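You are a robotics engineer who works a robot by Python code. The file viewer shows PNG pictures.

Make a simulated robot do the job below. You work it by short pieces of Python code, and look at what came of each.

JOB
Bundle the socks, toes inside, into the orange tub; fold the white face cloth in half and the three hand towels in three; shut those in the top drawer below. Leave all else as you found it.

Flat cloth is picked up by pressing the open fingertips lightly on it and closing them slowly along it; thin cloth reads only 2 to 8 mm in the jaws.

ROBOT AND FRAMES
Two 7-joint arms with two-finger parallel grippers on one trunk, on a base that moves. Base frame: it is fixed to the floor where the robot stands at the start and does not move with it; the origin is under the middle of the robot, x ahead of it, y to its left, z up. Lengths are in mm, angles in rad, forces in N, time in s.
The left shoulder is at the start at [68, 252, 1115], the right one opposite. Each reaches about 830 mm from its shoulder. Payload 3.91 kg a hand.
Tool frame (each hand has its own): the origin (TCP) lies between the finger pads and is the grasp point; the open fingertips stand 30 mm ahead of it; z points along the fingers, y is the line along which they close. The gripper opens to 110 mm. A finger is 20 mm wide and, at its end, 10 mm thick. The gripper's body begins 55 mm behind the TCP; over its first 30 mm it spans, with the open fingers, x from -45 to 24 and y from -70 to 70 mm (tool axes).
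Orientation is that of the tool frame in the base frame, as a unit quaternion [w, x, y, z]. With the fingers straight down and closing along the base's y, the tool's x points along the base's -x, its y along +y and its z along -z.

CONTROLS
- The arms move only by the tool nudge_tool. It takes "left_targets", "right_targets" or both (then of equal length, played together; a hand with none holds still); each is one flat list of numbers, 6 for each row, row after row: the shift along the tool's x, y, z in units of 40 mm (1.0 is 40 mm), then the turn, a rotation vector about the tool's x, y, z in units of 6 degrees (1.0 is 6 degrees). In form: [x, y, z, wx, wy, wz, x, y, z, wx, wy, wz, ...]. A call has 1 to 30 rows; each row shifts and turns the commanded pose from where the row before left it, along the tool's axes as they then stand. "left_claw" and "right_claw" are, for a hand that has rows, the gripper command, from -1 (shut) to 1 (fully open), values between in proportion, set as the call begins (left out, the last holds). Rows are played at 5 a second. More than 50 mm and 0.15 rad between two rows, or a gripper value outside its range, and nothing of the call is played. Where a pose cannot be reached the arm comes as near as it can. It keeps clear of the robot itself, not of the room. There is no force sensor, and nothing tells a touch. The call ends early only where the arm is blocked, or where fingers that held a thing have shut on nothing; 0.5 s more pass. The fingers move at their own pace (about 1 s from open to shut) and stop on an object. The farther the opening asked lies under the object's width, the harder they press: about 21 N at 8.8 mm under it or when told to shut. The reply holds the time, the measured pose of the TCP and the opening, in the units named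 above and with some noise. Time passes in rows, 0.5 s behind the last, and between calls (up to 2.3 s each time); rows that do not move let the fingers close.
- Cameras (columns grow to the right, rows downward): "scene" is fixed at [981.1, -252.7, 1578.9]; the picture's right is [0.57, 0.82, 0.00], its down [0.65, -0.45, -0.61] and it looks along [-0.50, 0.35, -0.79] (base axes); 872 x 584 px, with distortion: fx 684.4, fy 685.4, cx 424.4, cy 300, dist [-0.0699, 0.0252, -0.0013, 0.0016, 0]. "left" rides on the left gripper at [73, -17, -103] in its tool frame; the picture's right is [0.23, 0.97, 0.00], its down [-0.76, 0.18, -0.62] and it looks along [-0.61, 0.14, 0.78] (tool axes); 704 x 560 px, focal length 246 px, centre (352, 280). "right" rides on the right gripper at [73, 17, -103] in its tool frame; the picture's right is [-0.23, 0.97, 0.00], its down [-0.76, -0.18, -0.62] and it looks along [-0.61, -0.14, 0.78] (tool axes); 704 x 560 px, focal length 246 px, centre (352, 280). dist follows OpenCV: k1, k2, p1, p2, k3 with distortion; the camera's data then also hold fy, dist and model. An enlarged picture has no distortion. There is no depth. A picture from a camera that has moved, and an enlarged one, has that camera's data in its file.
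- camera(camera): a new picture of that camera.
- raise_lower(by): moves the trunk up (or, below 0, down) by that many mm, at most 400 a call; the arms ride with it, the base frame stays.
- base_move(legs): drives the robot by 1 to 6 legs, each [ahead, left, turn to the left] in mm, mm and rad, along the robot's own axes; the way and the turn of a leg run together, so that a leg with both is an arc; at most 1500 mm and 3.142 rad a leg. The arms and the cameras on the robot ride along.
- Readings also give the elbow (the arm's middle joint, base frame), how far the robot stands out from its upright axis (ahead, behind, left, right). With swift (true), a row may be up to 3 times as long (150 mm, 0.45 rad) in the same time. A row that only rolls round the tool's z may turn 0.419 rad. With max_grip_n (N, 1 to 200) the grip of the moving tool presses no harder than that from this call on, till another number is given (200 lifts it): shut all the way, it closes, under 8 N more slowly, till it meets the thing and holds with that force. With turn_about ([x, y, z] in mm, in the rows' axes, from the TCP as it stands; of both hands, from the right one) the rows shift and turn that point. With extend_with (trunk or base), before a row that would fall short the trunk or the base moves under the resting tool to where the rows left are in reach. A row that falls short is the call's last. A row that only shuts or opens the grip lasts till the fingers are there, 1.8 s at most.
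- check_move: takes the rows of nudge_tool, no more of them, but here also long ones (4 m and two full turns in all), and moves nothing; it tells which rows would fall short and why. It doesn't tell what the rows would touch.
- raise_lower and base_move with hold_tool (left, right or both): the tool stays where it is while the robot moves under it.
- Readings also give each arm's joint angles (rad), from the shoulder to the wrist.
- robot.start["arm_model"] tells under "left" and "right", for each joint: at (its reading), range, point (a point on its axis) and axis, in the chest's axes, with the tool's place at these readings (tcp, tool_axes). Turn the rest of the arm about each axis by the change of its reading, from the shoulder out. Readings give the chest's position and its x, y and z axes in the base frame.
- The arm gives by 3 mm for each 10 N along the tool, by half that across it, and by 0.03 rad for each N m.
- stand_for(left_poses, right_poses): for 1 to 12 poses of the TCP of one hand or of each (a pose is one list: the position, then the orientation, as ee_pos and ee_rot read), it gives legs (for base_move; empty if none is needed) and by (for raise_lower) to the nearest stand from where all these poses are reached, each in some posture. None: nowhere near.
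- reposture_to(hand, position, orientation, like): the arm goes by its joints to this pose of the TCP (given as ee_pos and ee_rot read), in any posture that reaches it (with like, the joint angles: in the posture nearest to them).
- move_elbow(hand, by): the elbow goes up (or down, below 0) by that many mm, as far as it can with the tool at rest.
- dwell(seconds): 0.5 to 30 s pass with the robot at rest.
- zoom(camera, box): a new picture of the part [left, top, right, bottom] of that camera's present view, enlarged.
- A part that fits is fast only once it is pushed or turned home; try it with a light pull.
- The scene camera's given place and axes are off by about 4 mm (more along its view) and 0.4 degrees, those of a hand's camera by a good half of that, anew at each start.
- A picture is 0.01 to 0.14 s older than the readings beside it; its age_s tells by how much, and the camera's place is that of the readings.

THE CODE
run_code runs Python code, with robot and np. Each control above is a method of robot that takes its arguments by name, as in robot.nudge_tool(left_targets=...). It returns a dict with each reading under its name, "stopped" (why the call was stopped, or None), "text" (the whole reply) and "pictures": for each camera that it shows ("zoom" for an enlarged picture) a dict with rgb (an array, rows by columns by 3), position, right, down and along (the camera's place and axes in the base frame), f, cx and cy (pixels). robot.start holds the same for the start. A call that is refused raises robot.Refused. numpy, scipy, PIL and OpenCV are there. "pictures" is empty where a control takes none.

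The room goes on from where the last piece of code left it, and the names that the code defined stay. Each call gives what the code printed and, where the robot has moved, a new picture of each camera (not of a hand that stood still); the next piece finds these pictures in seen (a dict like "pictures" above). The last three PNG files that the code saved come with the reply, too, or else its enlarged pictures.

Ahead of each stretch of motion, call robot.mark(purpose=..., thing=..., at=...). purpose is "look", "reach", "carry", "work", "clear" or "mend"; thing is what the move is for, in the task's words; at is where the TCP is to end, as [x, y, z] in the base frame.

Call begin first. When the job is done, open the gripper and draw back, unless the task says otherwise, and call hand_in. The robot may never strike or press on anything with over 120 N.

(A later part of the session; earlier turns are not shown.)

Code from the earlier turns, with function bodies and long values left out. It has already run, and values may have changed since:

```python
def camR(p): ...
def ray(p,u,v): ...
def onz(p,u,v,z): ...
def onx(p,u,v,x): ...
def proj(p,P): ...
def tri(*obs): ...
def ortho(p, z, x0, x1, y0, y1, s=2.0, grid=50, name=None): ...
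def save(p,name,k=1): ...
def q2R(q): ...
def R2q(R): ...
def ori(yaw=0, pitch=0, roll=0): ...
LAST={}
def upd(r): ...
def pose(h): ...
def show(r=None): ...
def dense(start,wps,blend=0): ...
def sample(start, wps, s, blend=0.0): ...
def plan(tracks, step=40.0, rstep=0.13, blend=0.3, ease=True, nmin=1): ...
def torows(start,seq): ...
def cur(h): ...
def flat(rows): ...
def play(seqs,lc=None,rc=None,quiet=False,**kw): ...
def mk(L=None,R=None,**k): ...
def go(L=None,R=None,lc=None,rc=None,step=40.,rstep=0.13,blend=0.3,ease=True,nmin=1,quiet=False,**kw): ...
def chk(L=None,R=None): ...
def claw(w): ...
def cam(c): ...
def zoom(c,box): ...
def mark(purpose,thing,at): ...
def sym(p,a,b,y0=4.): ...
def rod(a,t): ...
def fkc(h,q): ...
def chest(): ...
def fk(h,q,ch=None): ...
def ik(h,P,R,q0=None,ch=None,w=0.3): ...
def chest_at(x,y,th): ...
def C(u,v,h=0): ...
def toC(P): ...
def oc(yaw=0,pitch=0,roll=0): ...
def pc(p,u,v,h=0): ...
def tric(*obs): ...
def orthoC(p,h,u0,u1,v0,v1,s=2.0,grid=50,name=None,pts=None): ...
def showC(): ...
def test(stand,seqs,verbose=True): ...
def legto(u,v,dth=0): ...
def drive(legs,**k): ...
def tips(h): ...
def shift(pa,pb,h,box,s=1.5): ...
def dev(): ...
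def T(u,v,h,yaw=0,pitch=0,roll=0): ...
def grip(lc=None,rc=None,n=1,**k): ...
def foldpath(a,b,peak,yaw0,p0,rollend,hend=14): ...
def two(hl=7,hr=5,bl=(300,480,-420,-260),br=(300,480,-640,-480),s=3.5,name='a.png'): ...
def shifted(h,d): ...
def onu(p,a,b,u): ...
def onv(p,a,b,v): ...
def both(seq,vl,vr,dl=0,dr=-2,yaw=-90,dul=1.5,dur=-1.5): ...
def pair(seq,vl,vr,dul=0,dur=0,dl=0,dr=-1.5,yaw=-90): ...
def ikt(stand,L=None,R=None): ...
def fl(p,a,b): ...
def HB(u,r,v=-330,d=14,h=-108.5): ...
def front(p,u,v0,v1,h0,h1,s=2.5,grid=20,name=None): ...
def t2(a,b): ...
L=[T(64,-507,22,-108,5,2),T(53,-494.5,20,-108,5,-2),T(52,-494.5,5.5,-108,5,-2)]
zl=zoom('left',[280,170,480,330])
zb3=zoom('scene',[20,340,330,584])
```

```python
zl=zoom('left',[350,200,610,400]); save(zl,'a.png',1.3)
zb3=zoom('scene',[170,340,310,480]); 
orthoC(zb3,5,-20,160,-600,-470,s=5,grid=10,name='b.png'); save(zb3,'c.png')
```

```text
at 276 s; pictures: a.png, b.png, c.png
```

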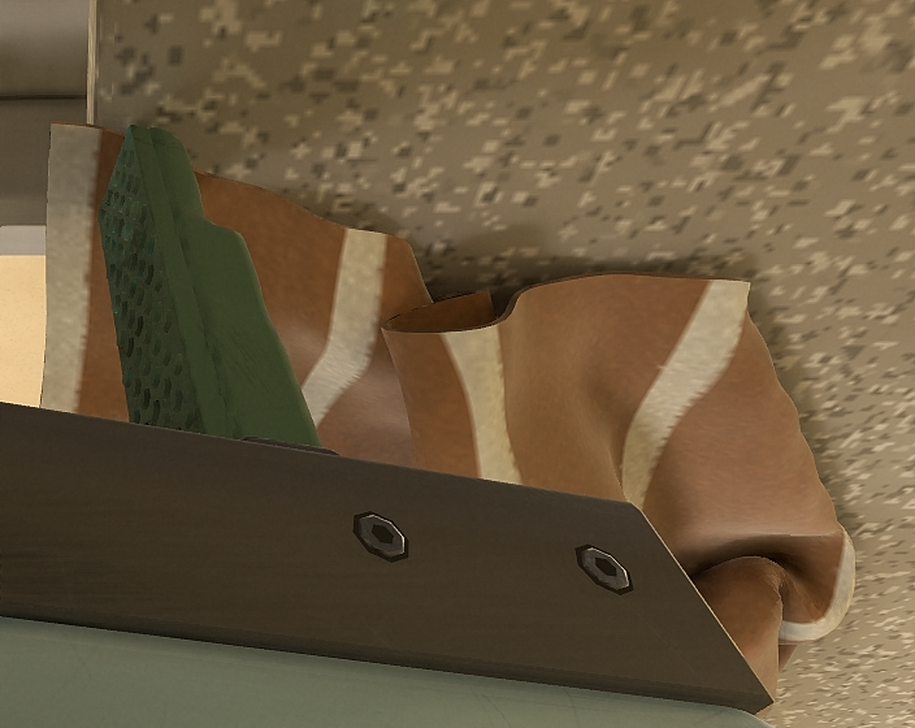

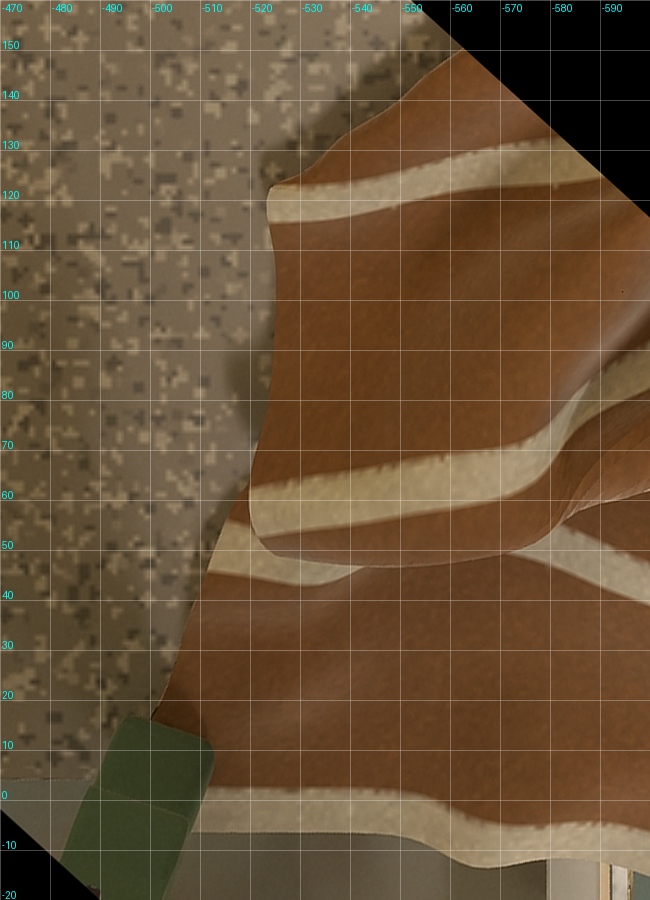

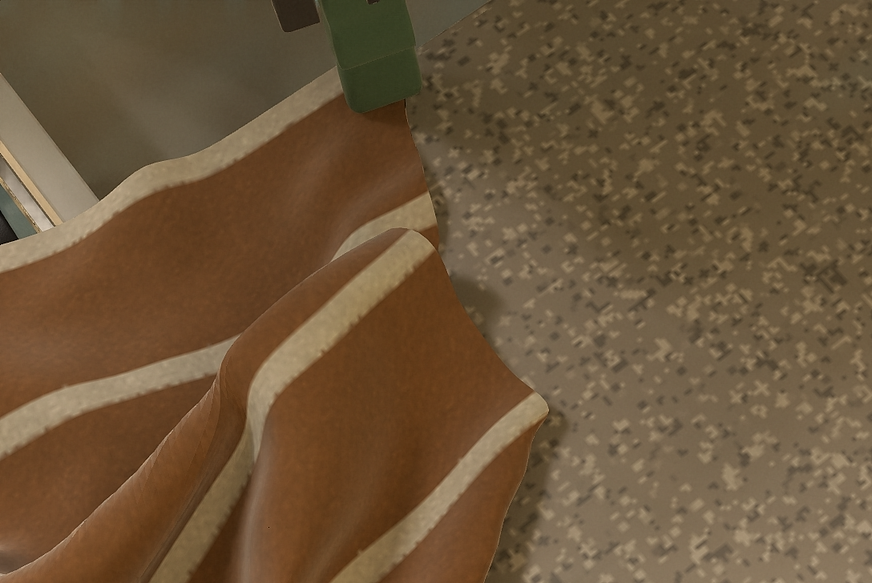

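```python
L=[T(-8,-497,20,-104,5,0),T(36,-525,22,-100,5,3),T(39,-527,4.6,-100,5,3)]
mark('mend','brown hand towel',T(78,-534,8,-100,5,3)[0])
go(L=L[:1],step=15,quiet=True)
go(L=L[1:],lc=claw(0),step=12,quiet=True,blend=0.2); print(dev(),LAST['left_gripper_width'])
go(L=[T(59,-530.5,6.0,-100,5,3)],lc=claw(56),nmin=2,ease=False,quiet=True); print(dev())
go(L=[T(79,-534,7.4,-100,5,3)],lc=1,nmin=2,ease=False,quiet=True); print(dev())
two(3,3,(-20,200,-610,-470),(-20,200,-780,-660),s=4)
zb3=zoom('scene',[20,340,330,584]); save(zb3,'b.png',1.3)
```

```text
{'left': array([-0.8, -0.6,  1.8]), 'right': array([0.3, 0.1, 2.9])} 0.0
{'left': array([-0.6, -0.6,  1.7]), 'right': array([0.2, 0.1, 2.8])}
{'left': array([-1.1, -0.6,  1.6]), 'right': array([ 0.3, -0. ,  2.8])}
at 281 s; pictures: scene, left, a.png, b.png
```

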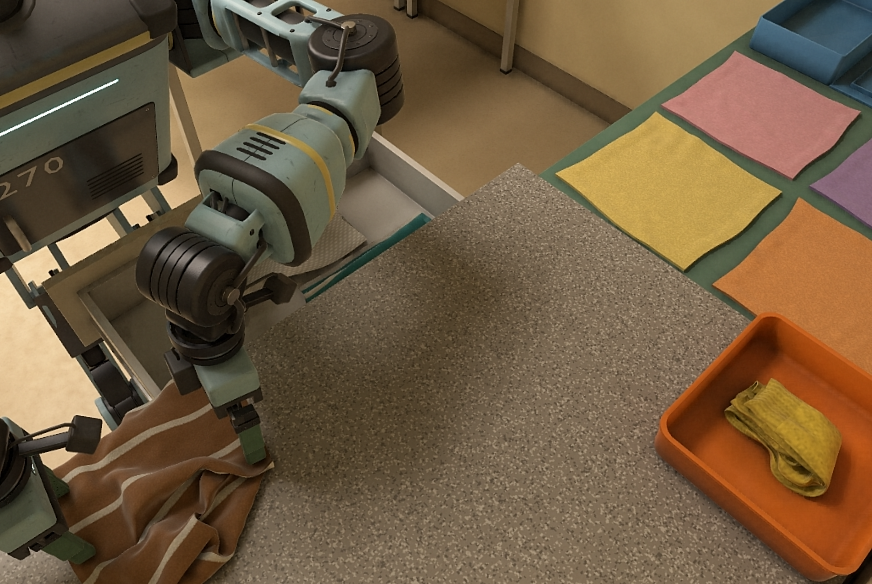

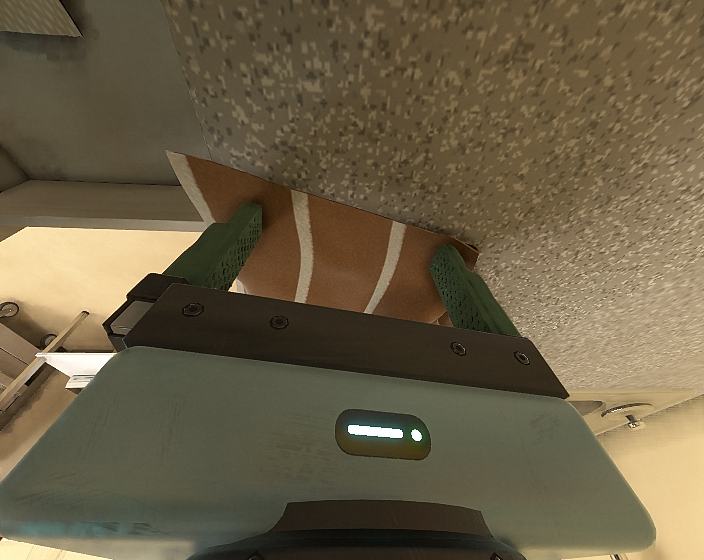

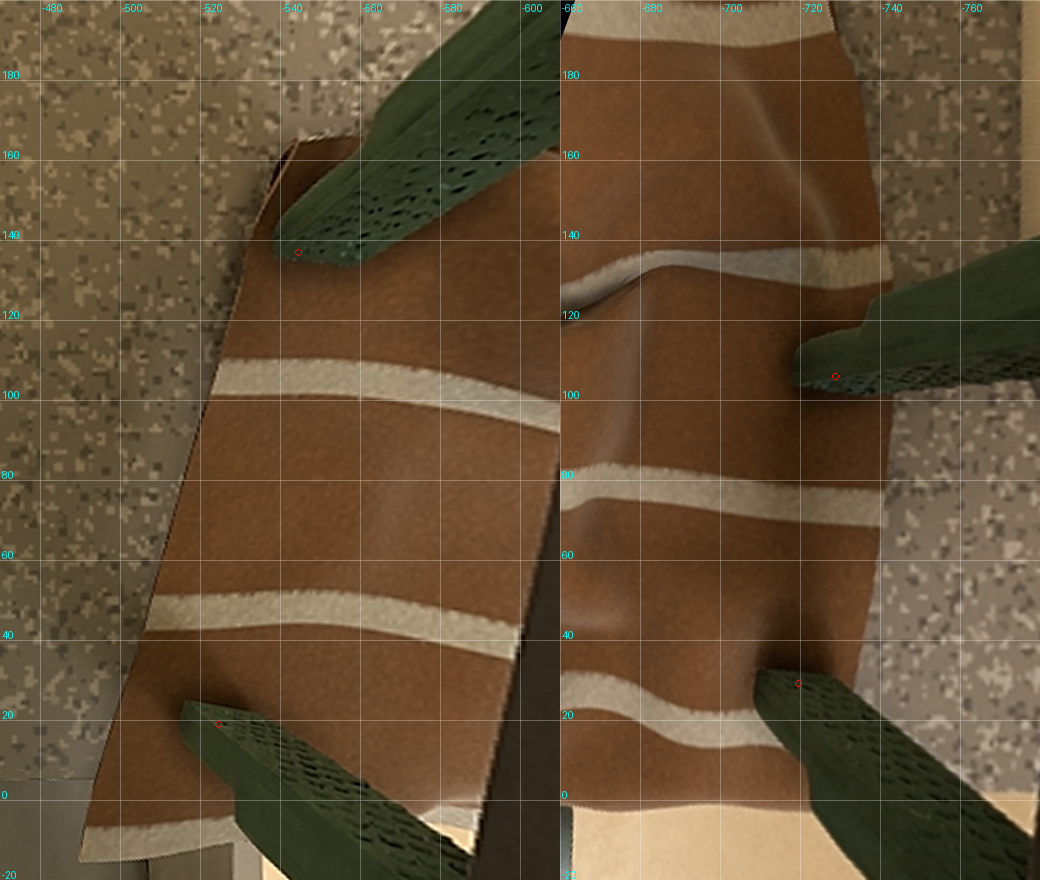

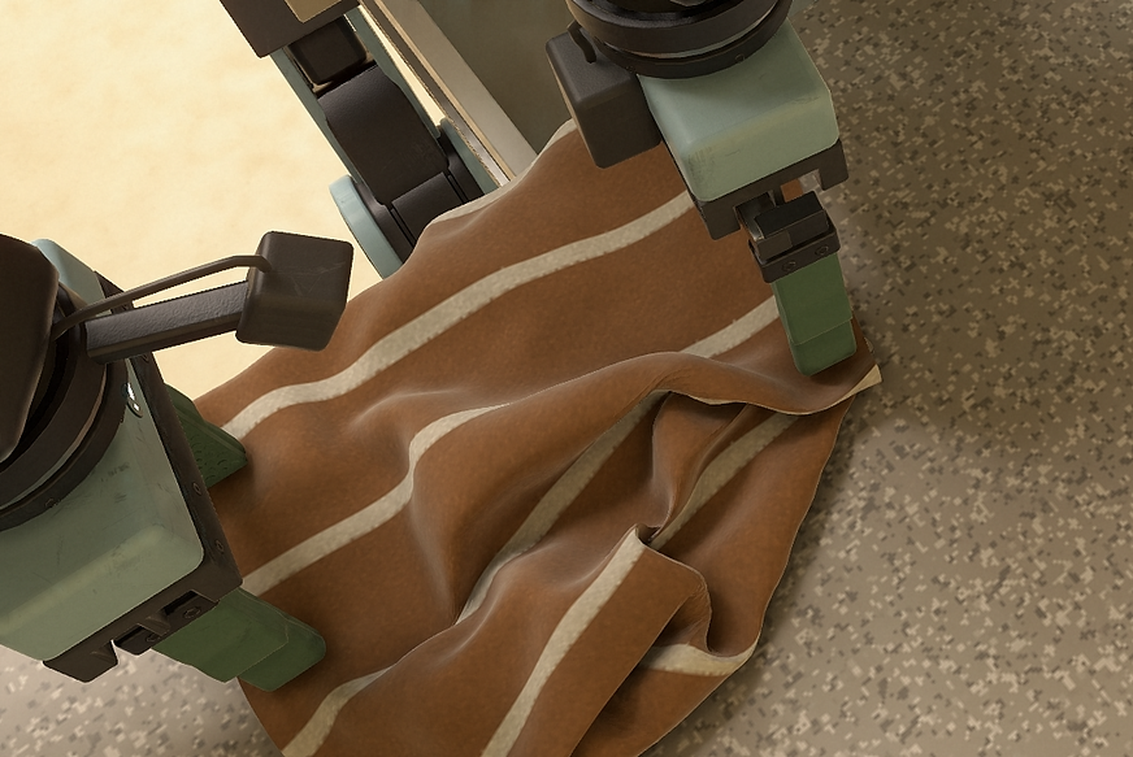

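```python
mark('mend','brown hand towel',T(62,-529,4,-104,5,0)[0])
go(L=[T(82,-534,22,-102,5,5)],step=15,quiet=True)
go(L=[T(98.5,-535.5,22,-106,5,7),T(98.5,-535.5,9.5,-106,5,7)],lc=claw(68),step=8,quiet=True,blend=0.15); print(dev())
go(L=[T(62,-529,9.5,-104,5,7)],step=10,quiet=True); print(dev())
two(3,3,(-20,200,-610,-470),(-20,200,-780,-660),s=4)
zb3=zoom('scene',[20,340,330,584]); save(zb3,'b.png',1.3)
```

```text
{'left': array([-0.5, -0.2,  1.9]), 'right': array([0.3, 0.1, 2.8])}
{'left': array([-0.5, -0.9,  1.9]), 'right': array([ 0.3, -0. ,  2.8])}
at 285 s; pictures: scene, left, a.png, b.png
```

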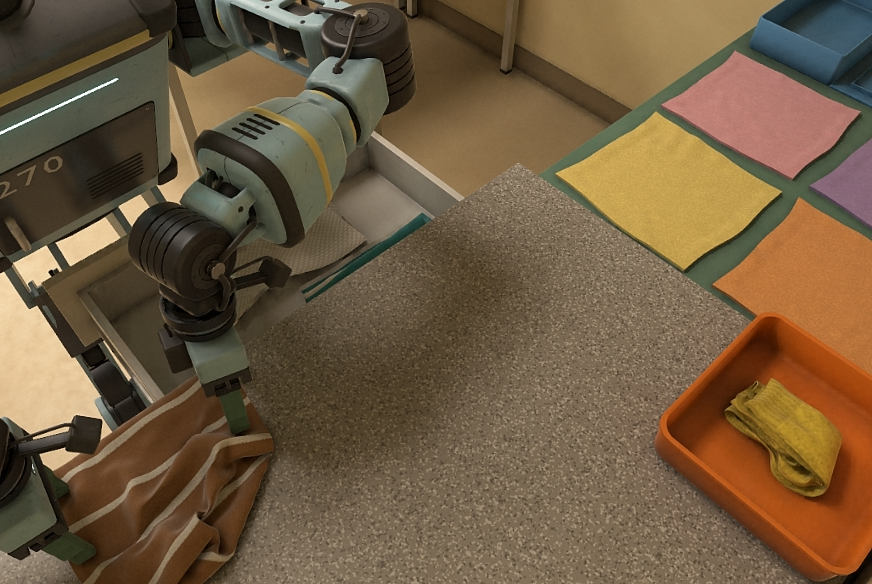

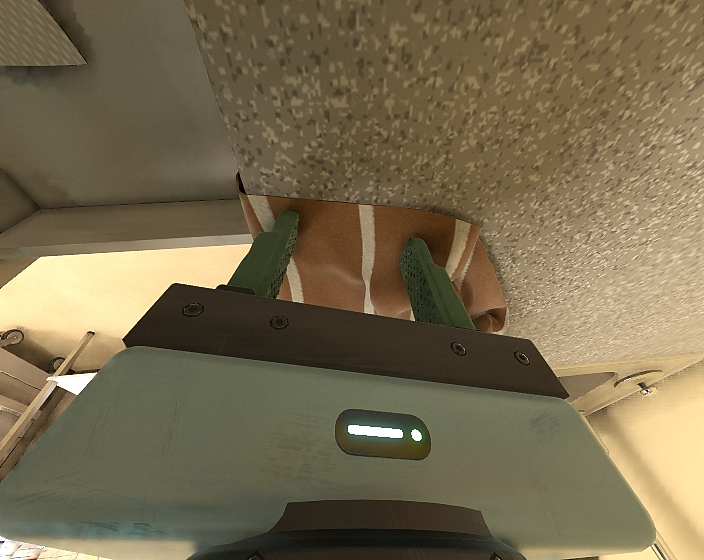

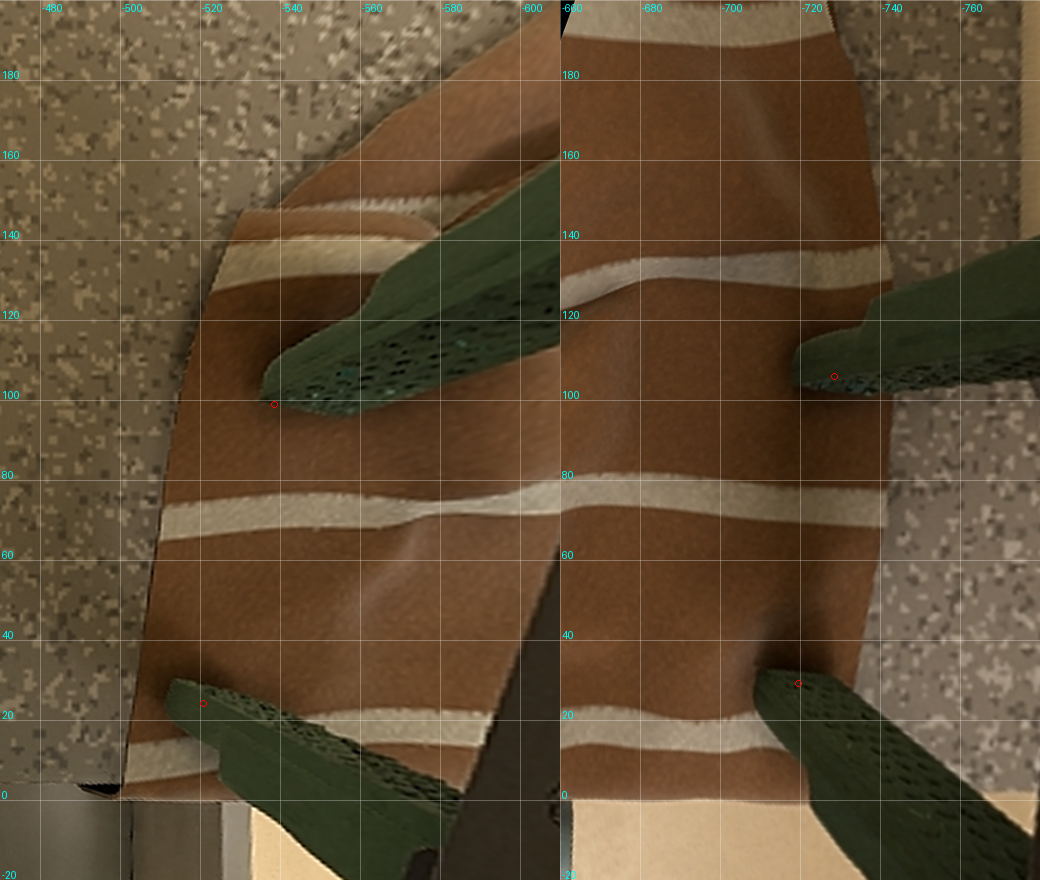

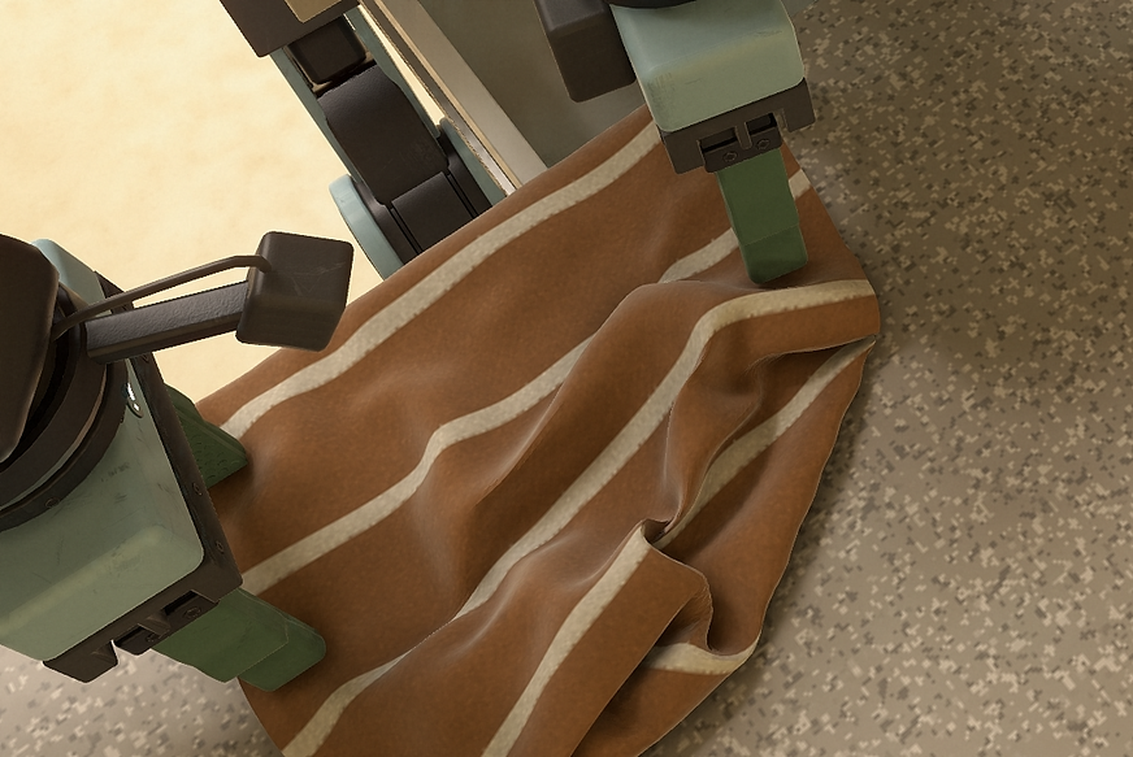

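```python
L=[T(62.8,-526,4,-99.5,5,0)]
mark('reach','brown hand towel',L[-1][0])
go(L=L,nmin=2,quiet=True); print(dev())
go([cur('left')],[cur('right')],lc=-1,rc=-1,max_grip_n=7.9,nmin=8,ease=False,quiet=True); showC(); print(dev())
two(3,3,(-20,200,-610,-470),(-20,200,-780,-660),s=4)
```

```text
{'left': array([-0.7, -1.2,  2.3]), 'right': array([ 0.4, -0. ,  2.9])}
left TCP [  62.3 -524.6   36.3] tip [  62.1 -527.2    6.4] w 8.6
right TCP [  67.  -726.6   34.7] tip [  67.3 -724.1    4.8] w 2.9
base [-456.9 -501.9] -0.002
{'left': array([-0.9, -1.2,  2.4]), 'right': array([ 0.3, -0. ,  2.8])}
at 292 s; pictures: scene, right, left, a.png
```

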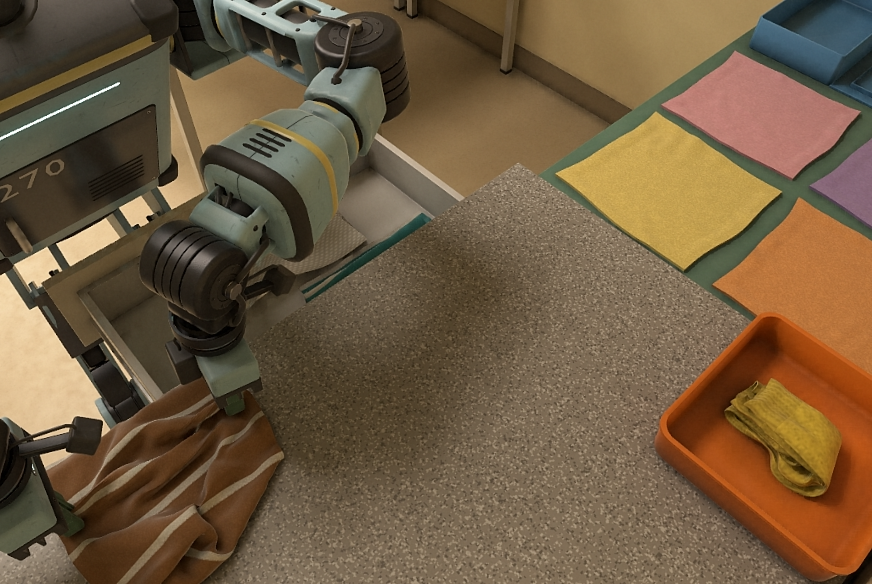

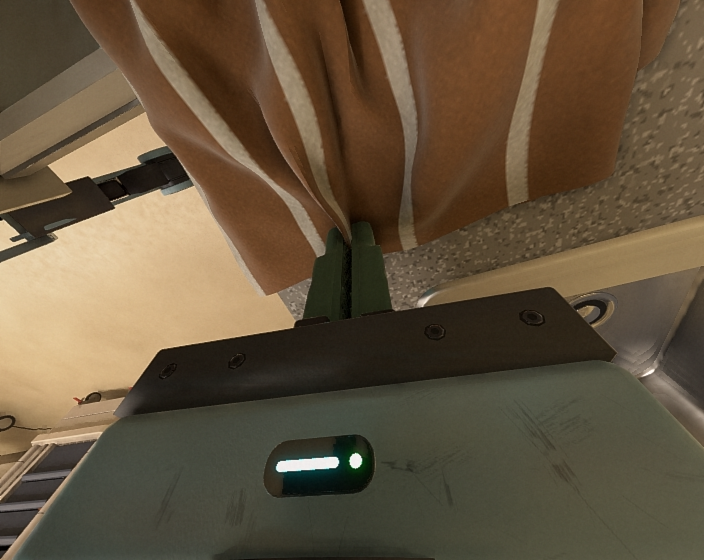

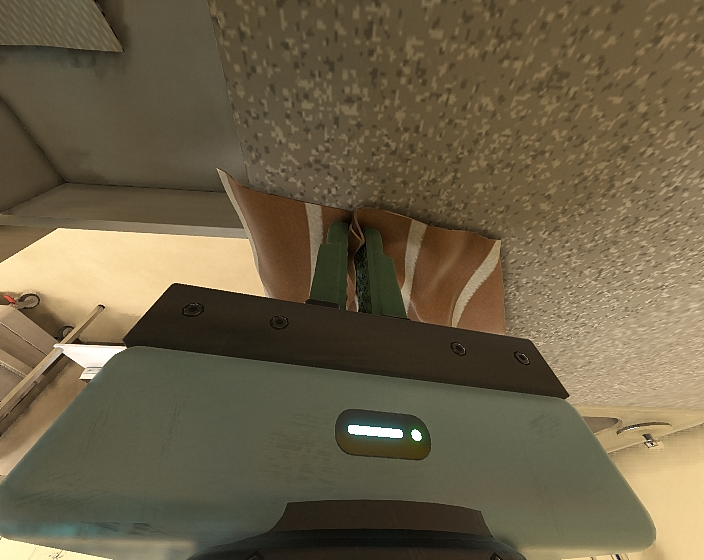

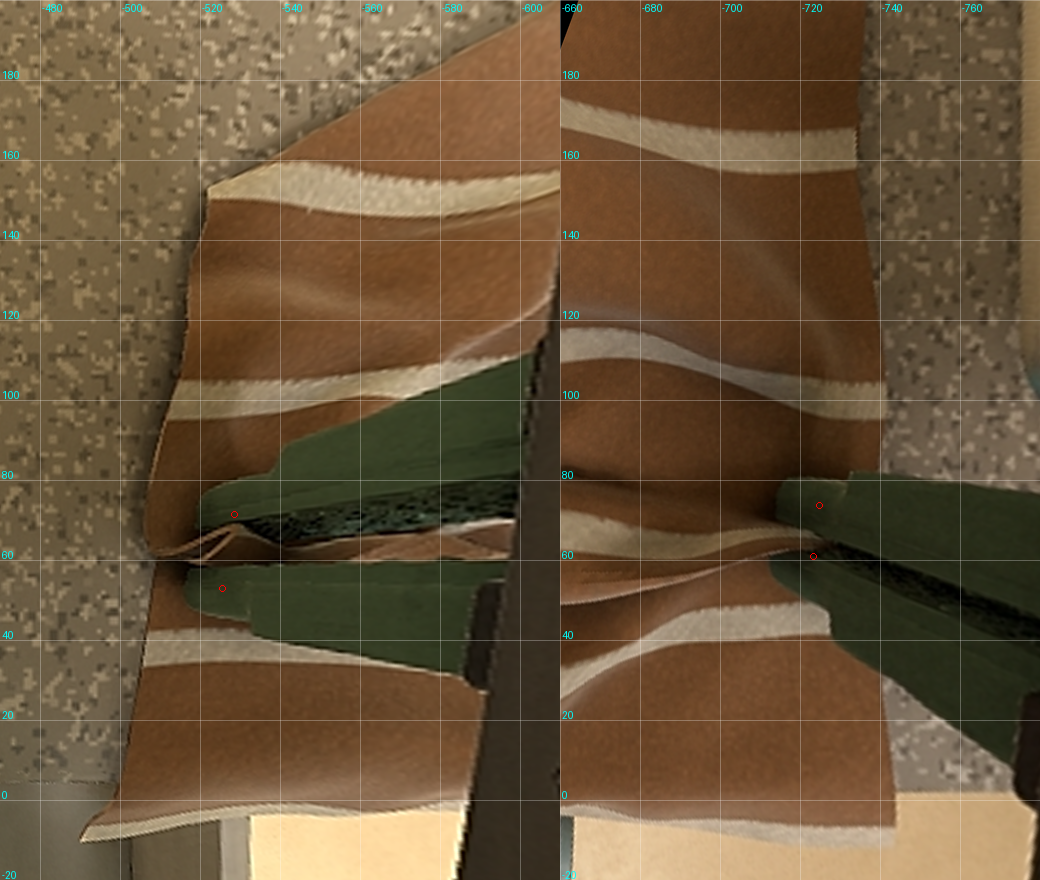

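```python
L=[T(85,-515,90,-93,2,0),T(85,-470,225,-90,0,10),T(30,-395,255,-90,0,10),T(-65,-348,230,-90,0,3)]
R=[T(88,-718,88,-92,-2,0),T(85,-676,223,-90,0,10),T(30,-602,253,-90,0,10),T(-65,-555,230,-90,0,3)]
c=chk(L,R)
if 'every row' in c['text']:
    mark('carry','brown hand towel',L[-1][0])
    go(L,R,lc=-1,rc=-1,max_grip_n=20,step=30,quiet=True); showC(); print(dev())
    zs=zoom('scene',[0,60,330,420]); save(zs,'b.png')
    front(zs,-68,-620,-290,-30,280,name='c.png');
```

```text
every row is in reach
left TCP [ -67.  -348.9  259.7] tip [ -65.3 -348.9  229.7] w 8.4
right TCP [ -66.3 -555.7  260.3] tip [ -64.7 -555.8  230.3] w 2.6
base [-456.9 -502. ] -0.002
{'left': array([-0.4, -0.9, -0.3]), 'right': array([ 0.2, -0.7,  0.3])}
at 295 s; pictures: scene, right, left, b.png, c.png
```

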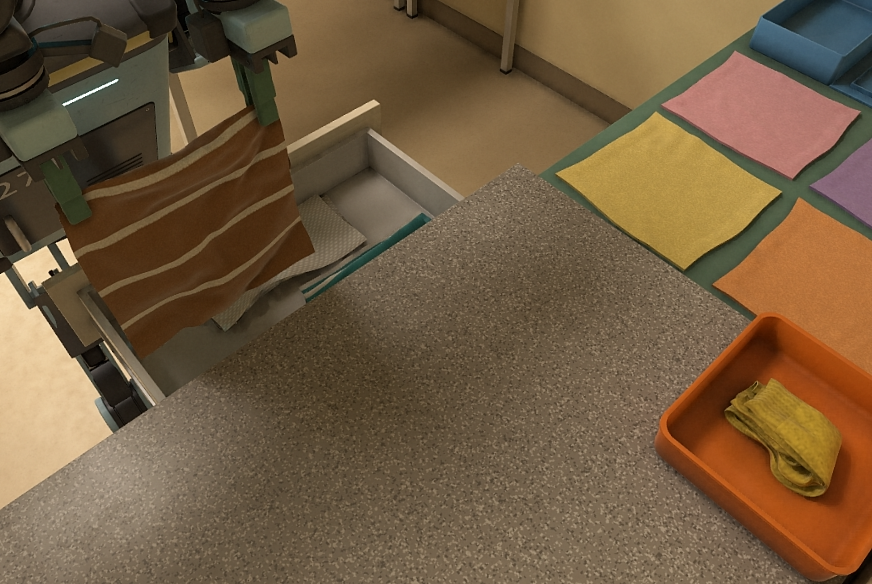

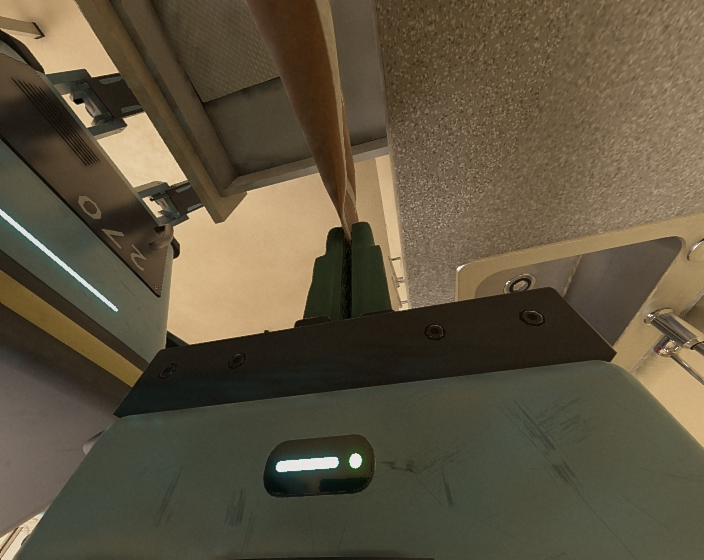

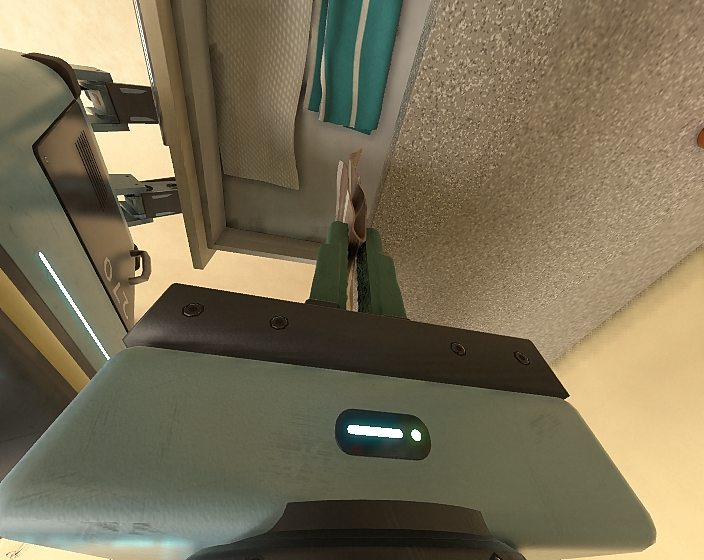

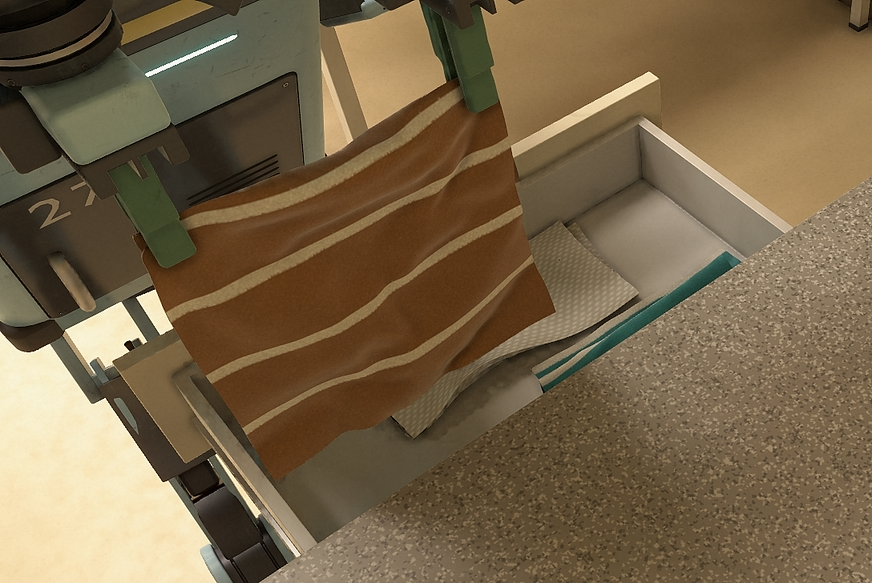

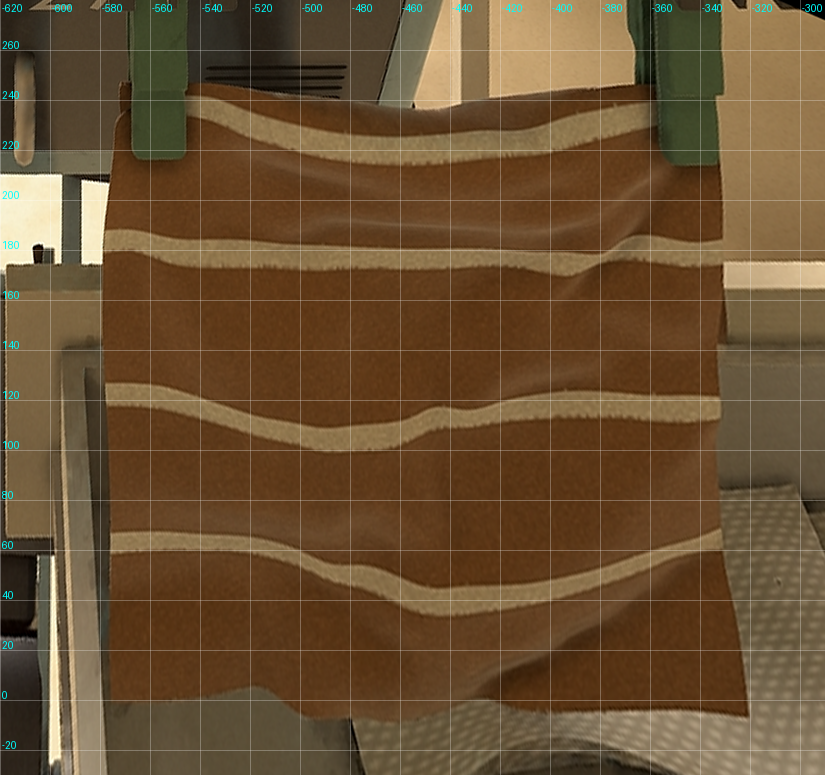

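```python
zl=zoom('left',[290,135,420,320]); save(zl,'a.png',1.5)
zr=zoom('right',[230,0,430,280]); save(zr,'b.png',1.2)
```

```text
at 298 s; pictures: a.png, b.png
```

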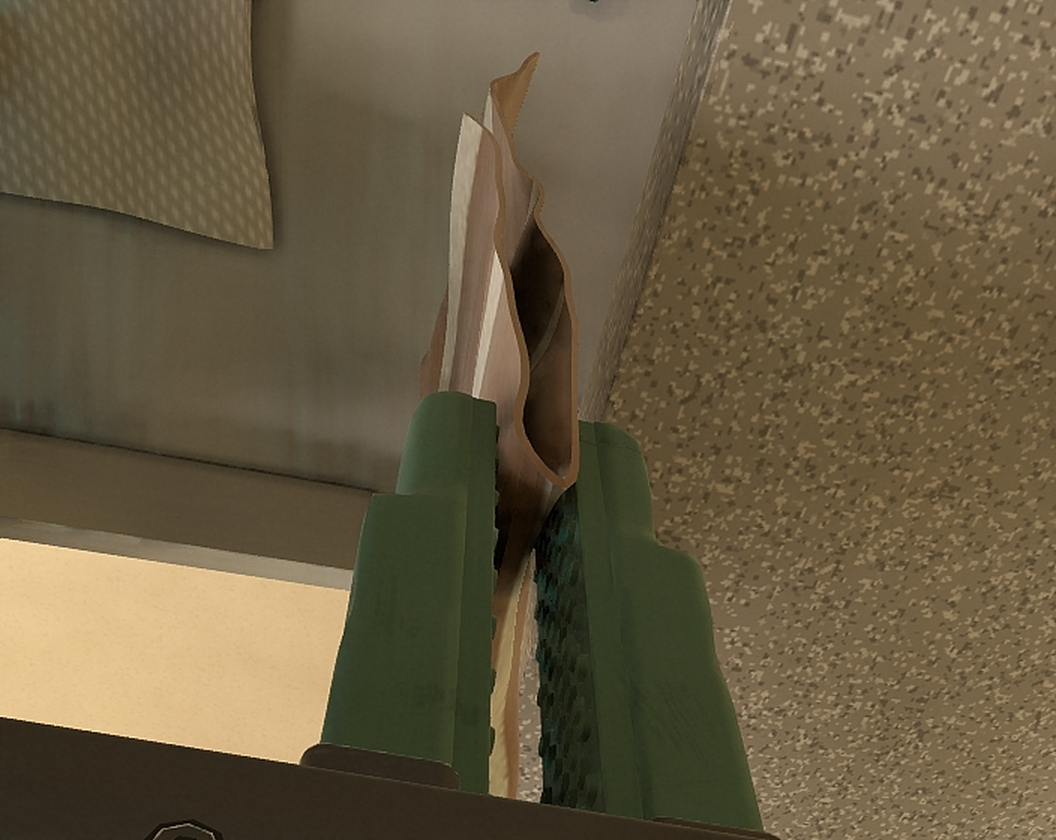

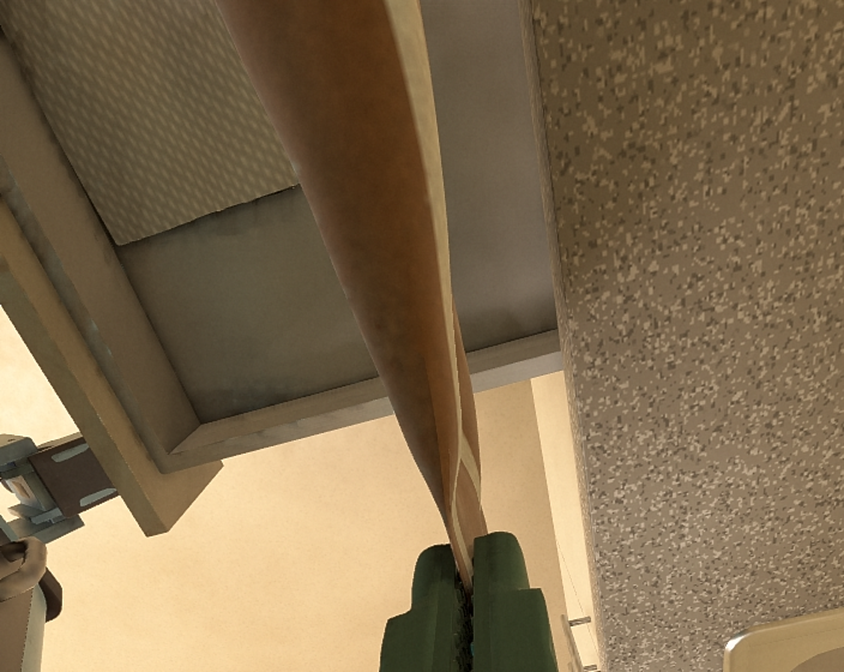

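```python
seq=[(-135,165,-10),(-165,92,-15),(-142,62,-9),(-95,46,0),(-58,26,8),(-24,15,14),(-20,-20,18),(-20,-46,20)]
L,R=pair(seq,-340,-547,dr=-1)
c=chk(L,R)
if 'every row' in c['text']:
    mark('work','brown hand towel',L[-1][0])
    go(L,R,step=22,quiet=True); showC(); print(dev())
    pl,pr=two(-153,-153,(-180,40,-480,-260),(-180,40,-620,-400),s=3)
    zl=zoom('left',[200,60,440,270]); save(zl,'b.png')
```

```text
every row is in reach
left TCP [ -29.7 -339.7  -18.3] tip [ -19.4 -339.7  -46.5] w 2.9
right TCP [ -29.4 -547.4  -18.9] tip [ -19.1 -547.3  -47.1] w 2.6
base [-456.9 -501.9] -0.002
{'left': array([ 0.6,  0.3, -0.5]), 'right': array([ 0.9, -0.4, -0.1])}
at 303 s; pictures: scene, right, left, a.png, b.png
```

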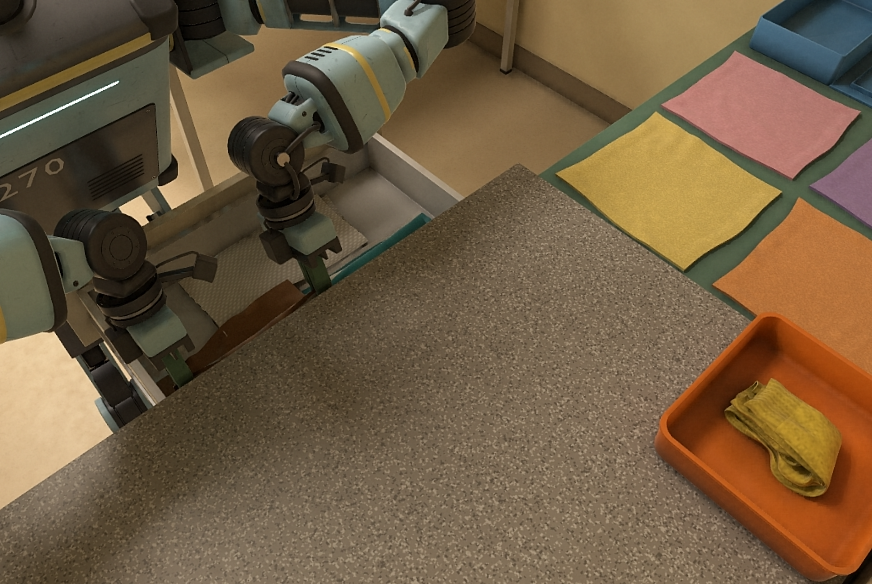

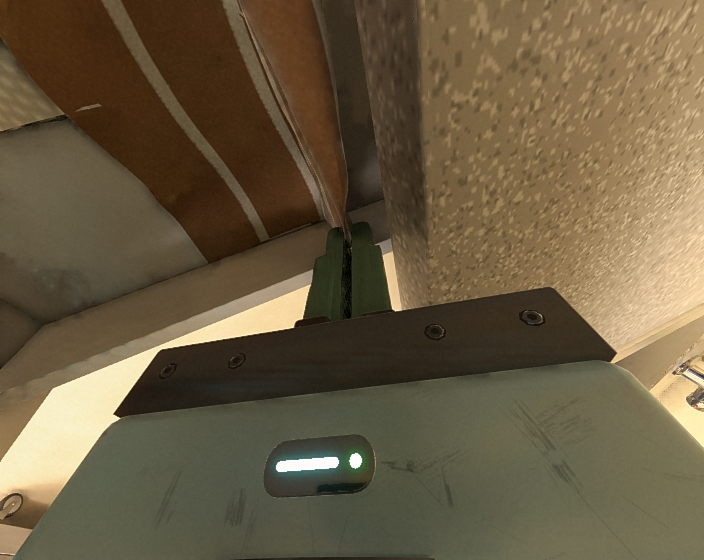

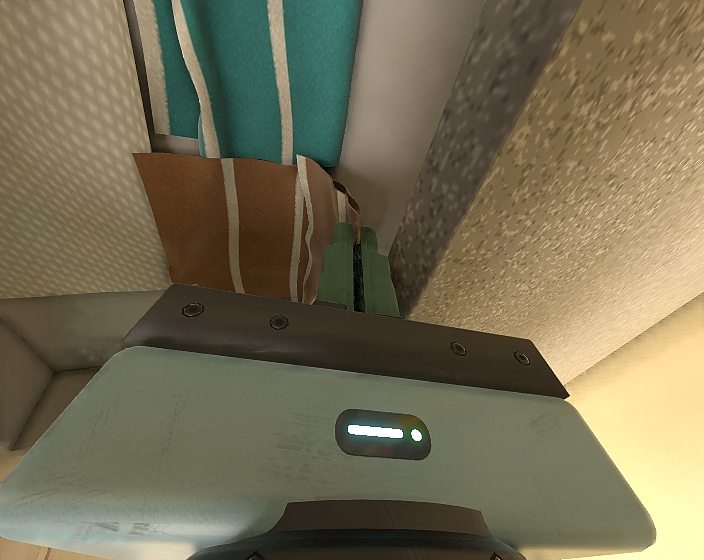

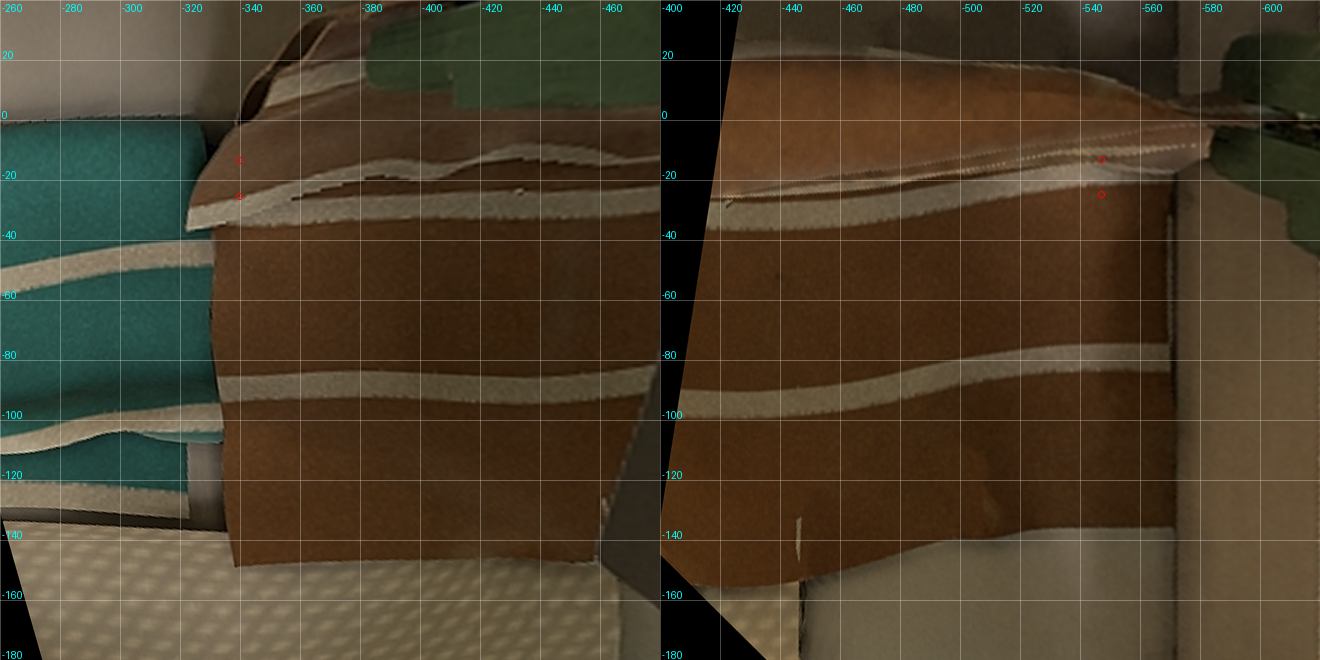

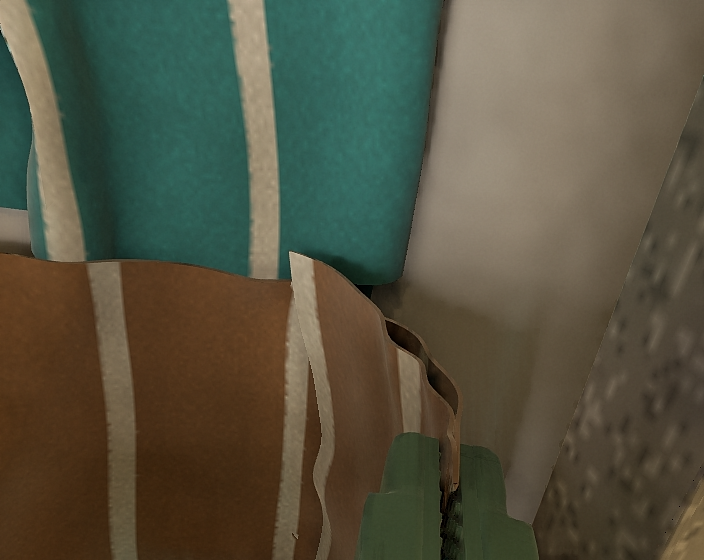

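```python
seq=[(-32,-53,20),(-48,-68,20),(-70,-88,19),(-90,-109,16),(-101,-126,14)]
L=[T(u,-340,h,-90,0,r) for u,h,r in seq]
R=[T(u+7,-546,h-1,-90,p,r) for (u,h,r),p in zip(seq,(1,2,3,4,5))]
L2=[T(-136,-340,-128,-90,0,4),T(-138,-340,-100,-90,0,2),T(-120,-340,-30,-90,0,0)]
R2=[T(-129,-546,-132,-90,5,5),T(-131,-546,-100,-90,3,2),T(-120,-546,-30,-90,0,0)]
c=chk(L+L2,R+R2)
if 'every row' in c['text']:
    mark('work','brown hand towel',L[-1][0])
    go(L,R,step=14,quiet=True,blend=0.2); showC(); print(dev())
    pl,pr=two(-145,-145,(-180,40,-480,-260),(-180,40,-620,-400),s=3)
    zl=zoom('left',[260,130,470,300]); save(zl,'b.png')
```

```text
every row is in reach
left TCP [-107.5 -340.7  -96.8] tip [-100.2 -340.7 -125.9] w 2.9
right TCP [-100.5 -543.5  -97.8] tip [ -93.3 -546.1 -126.8] w 2.6
base [-456.9 -501.9] -0.002
{'left': array([ 0.7, -0.7,  0.1]), 'right': array([ 0.8, -0. ,  0.2])}
at 306 s; pictures: scene, right, left, a.png, b.png
```

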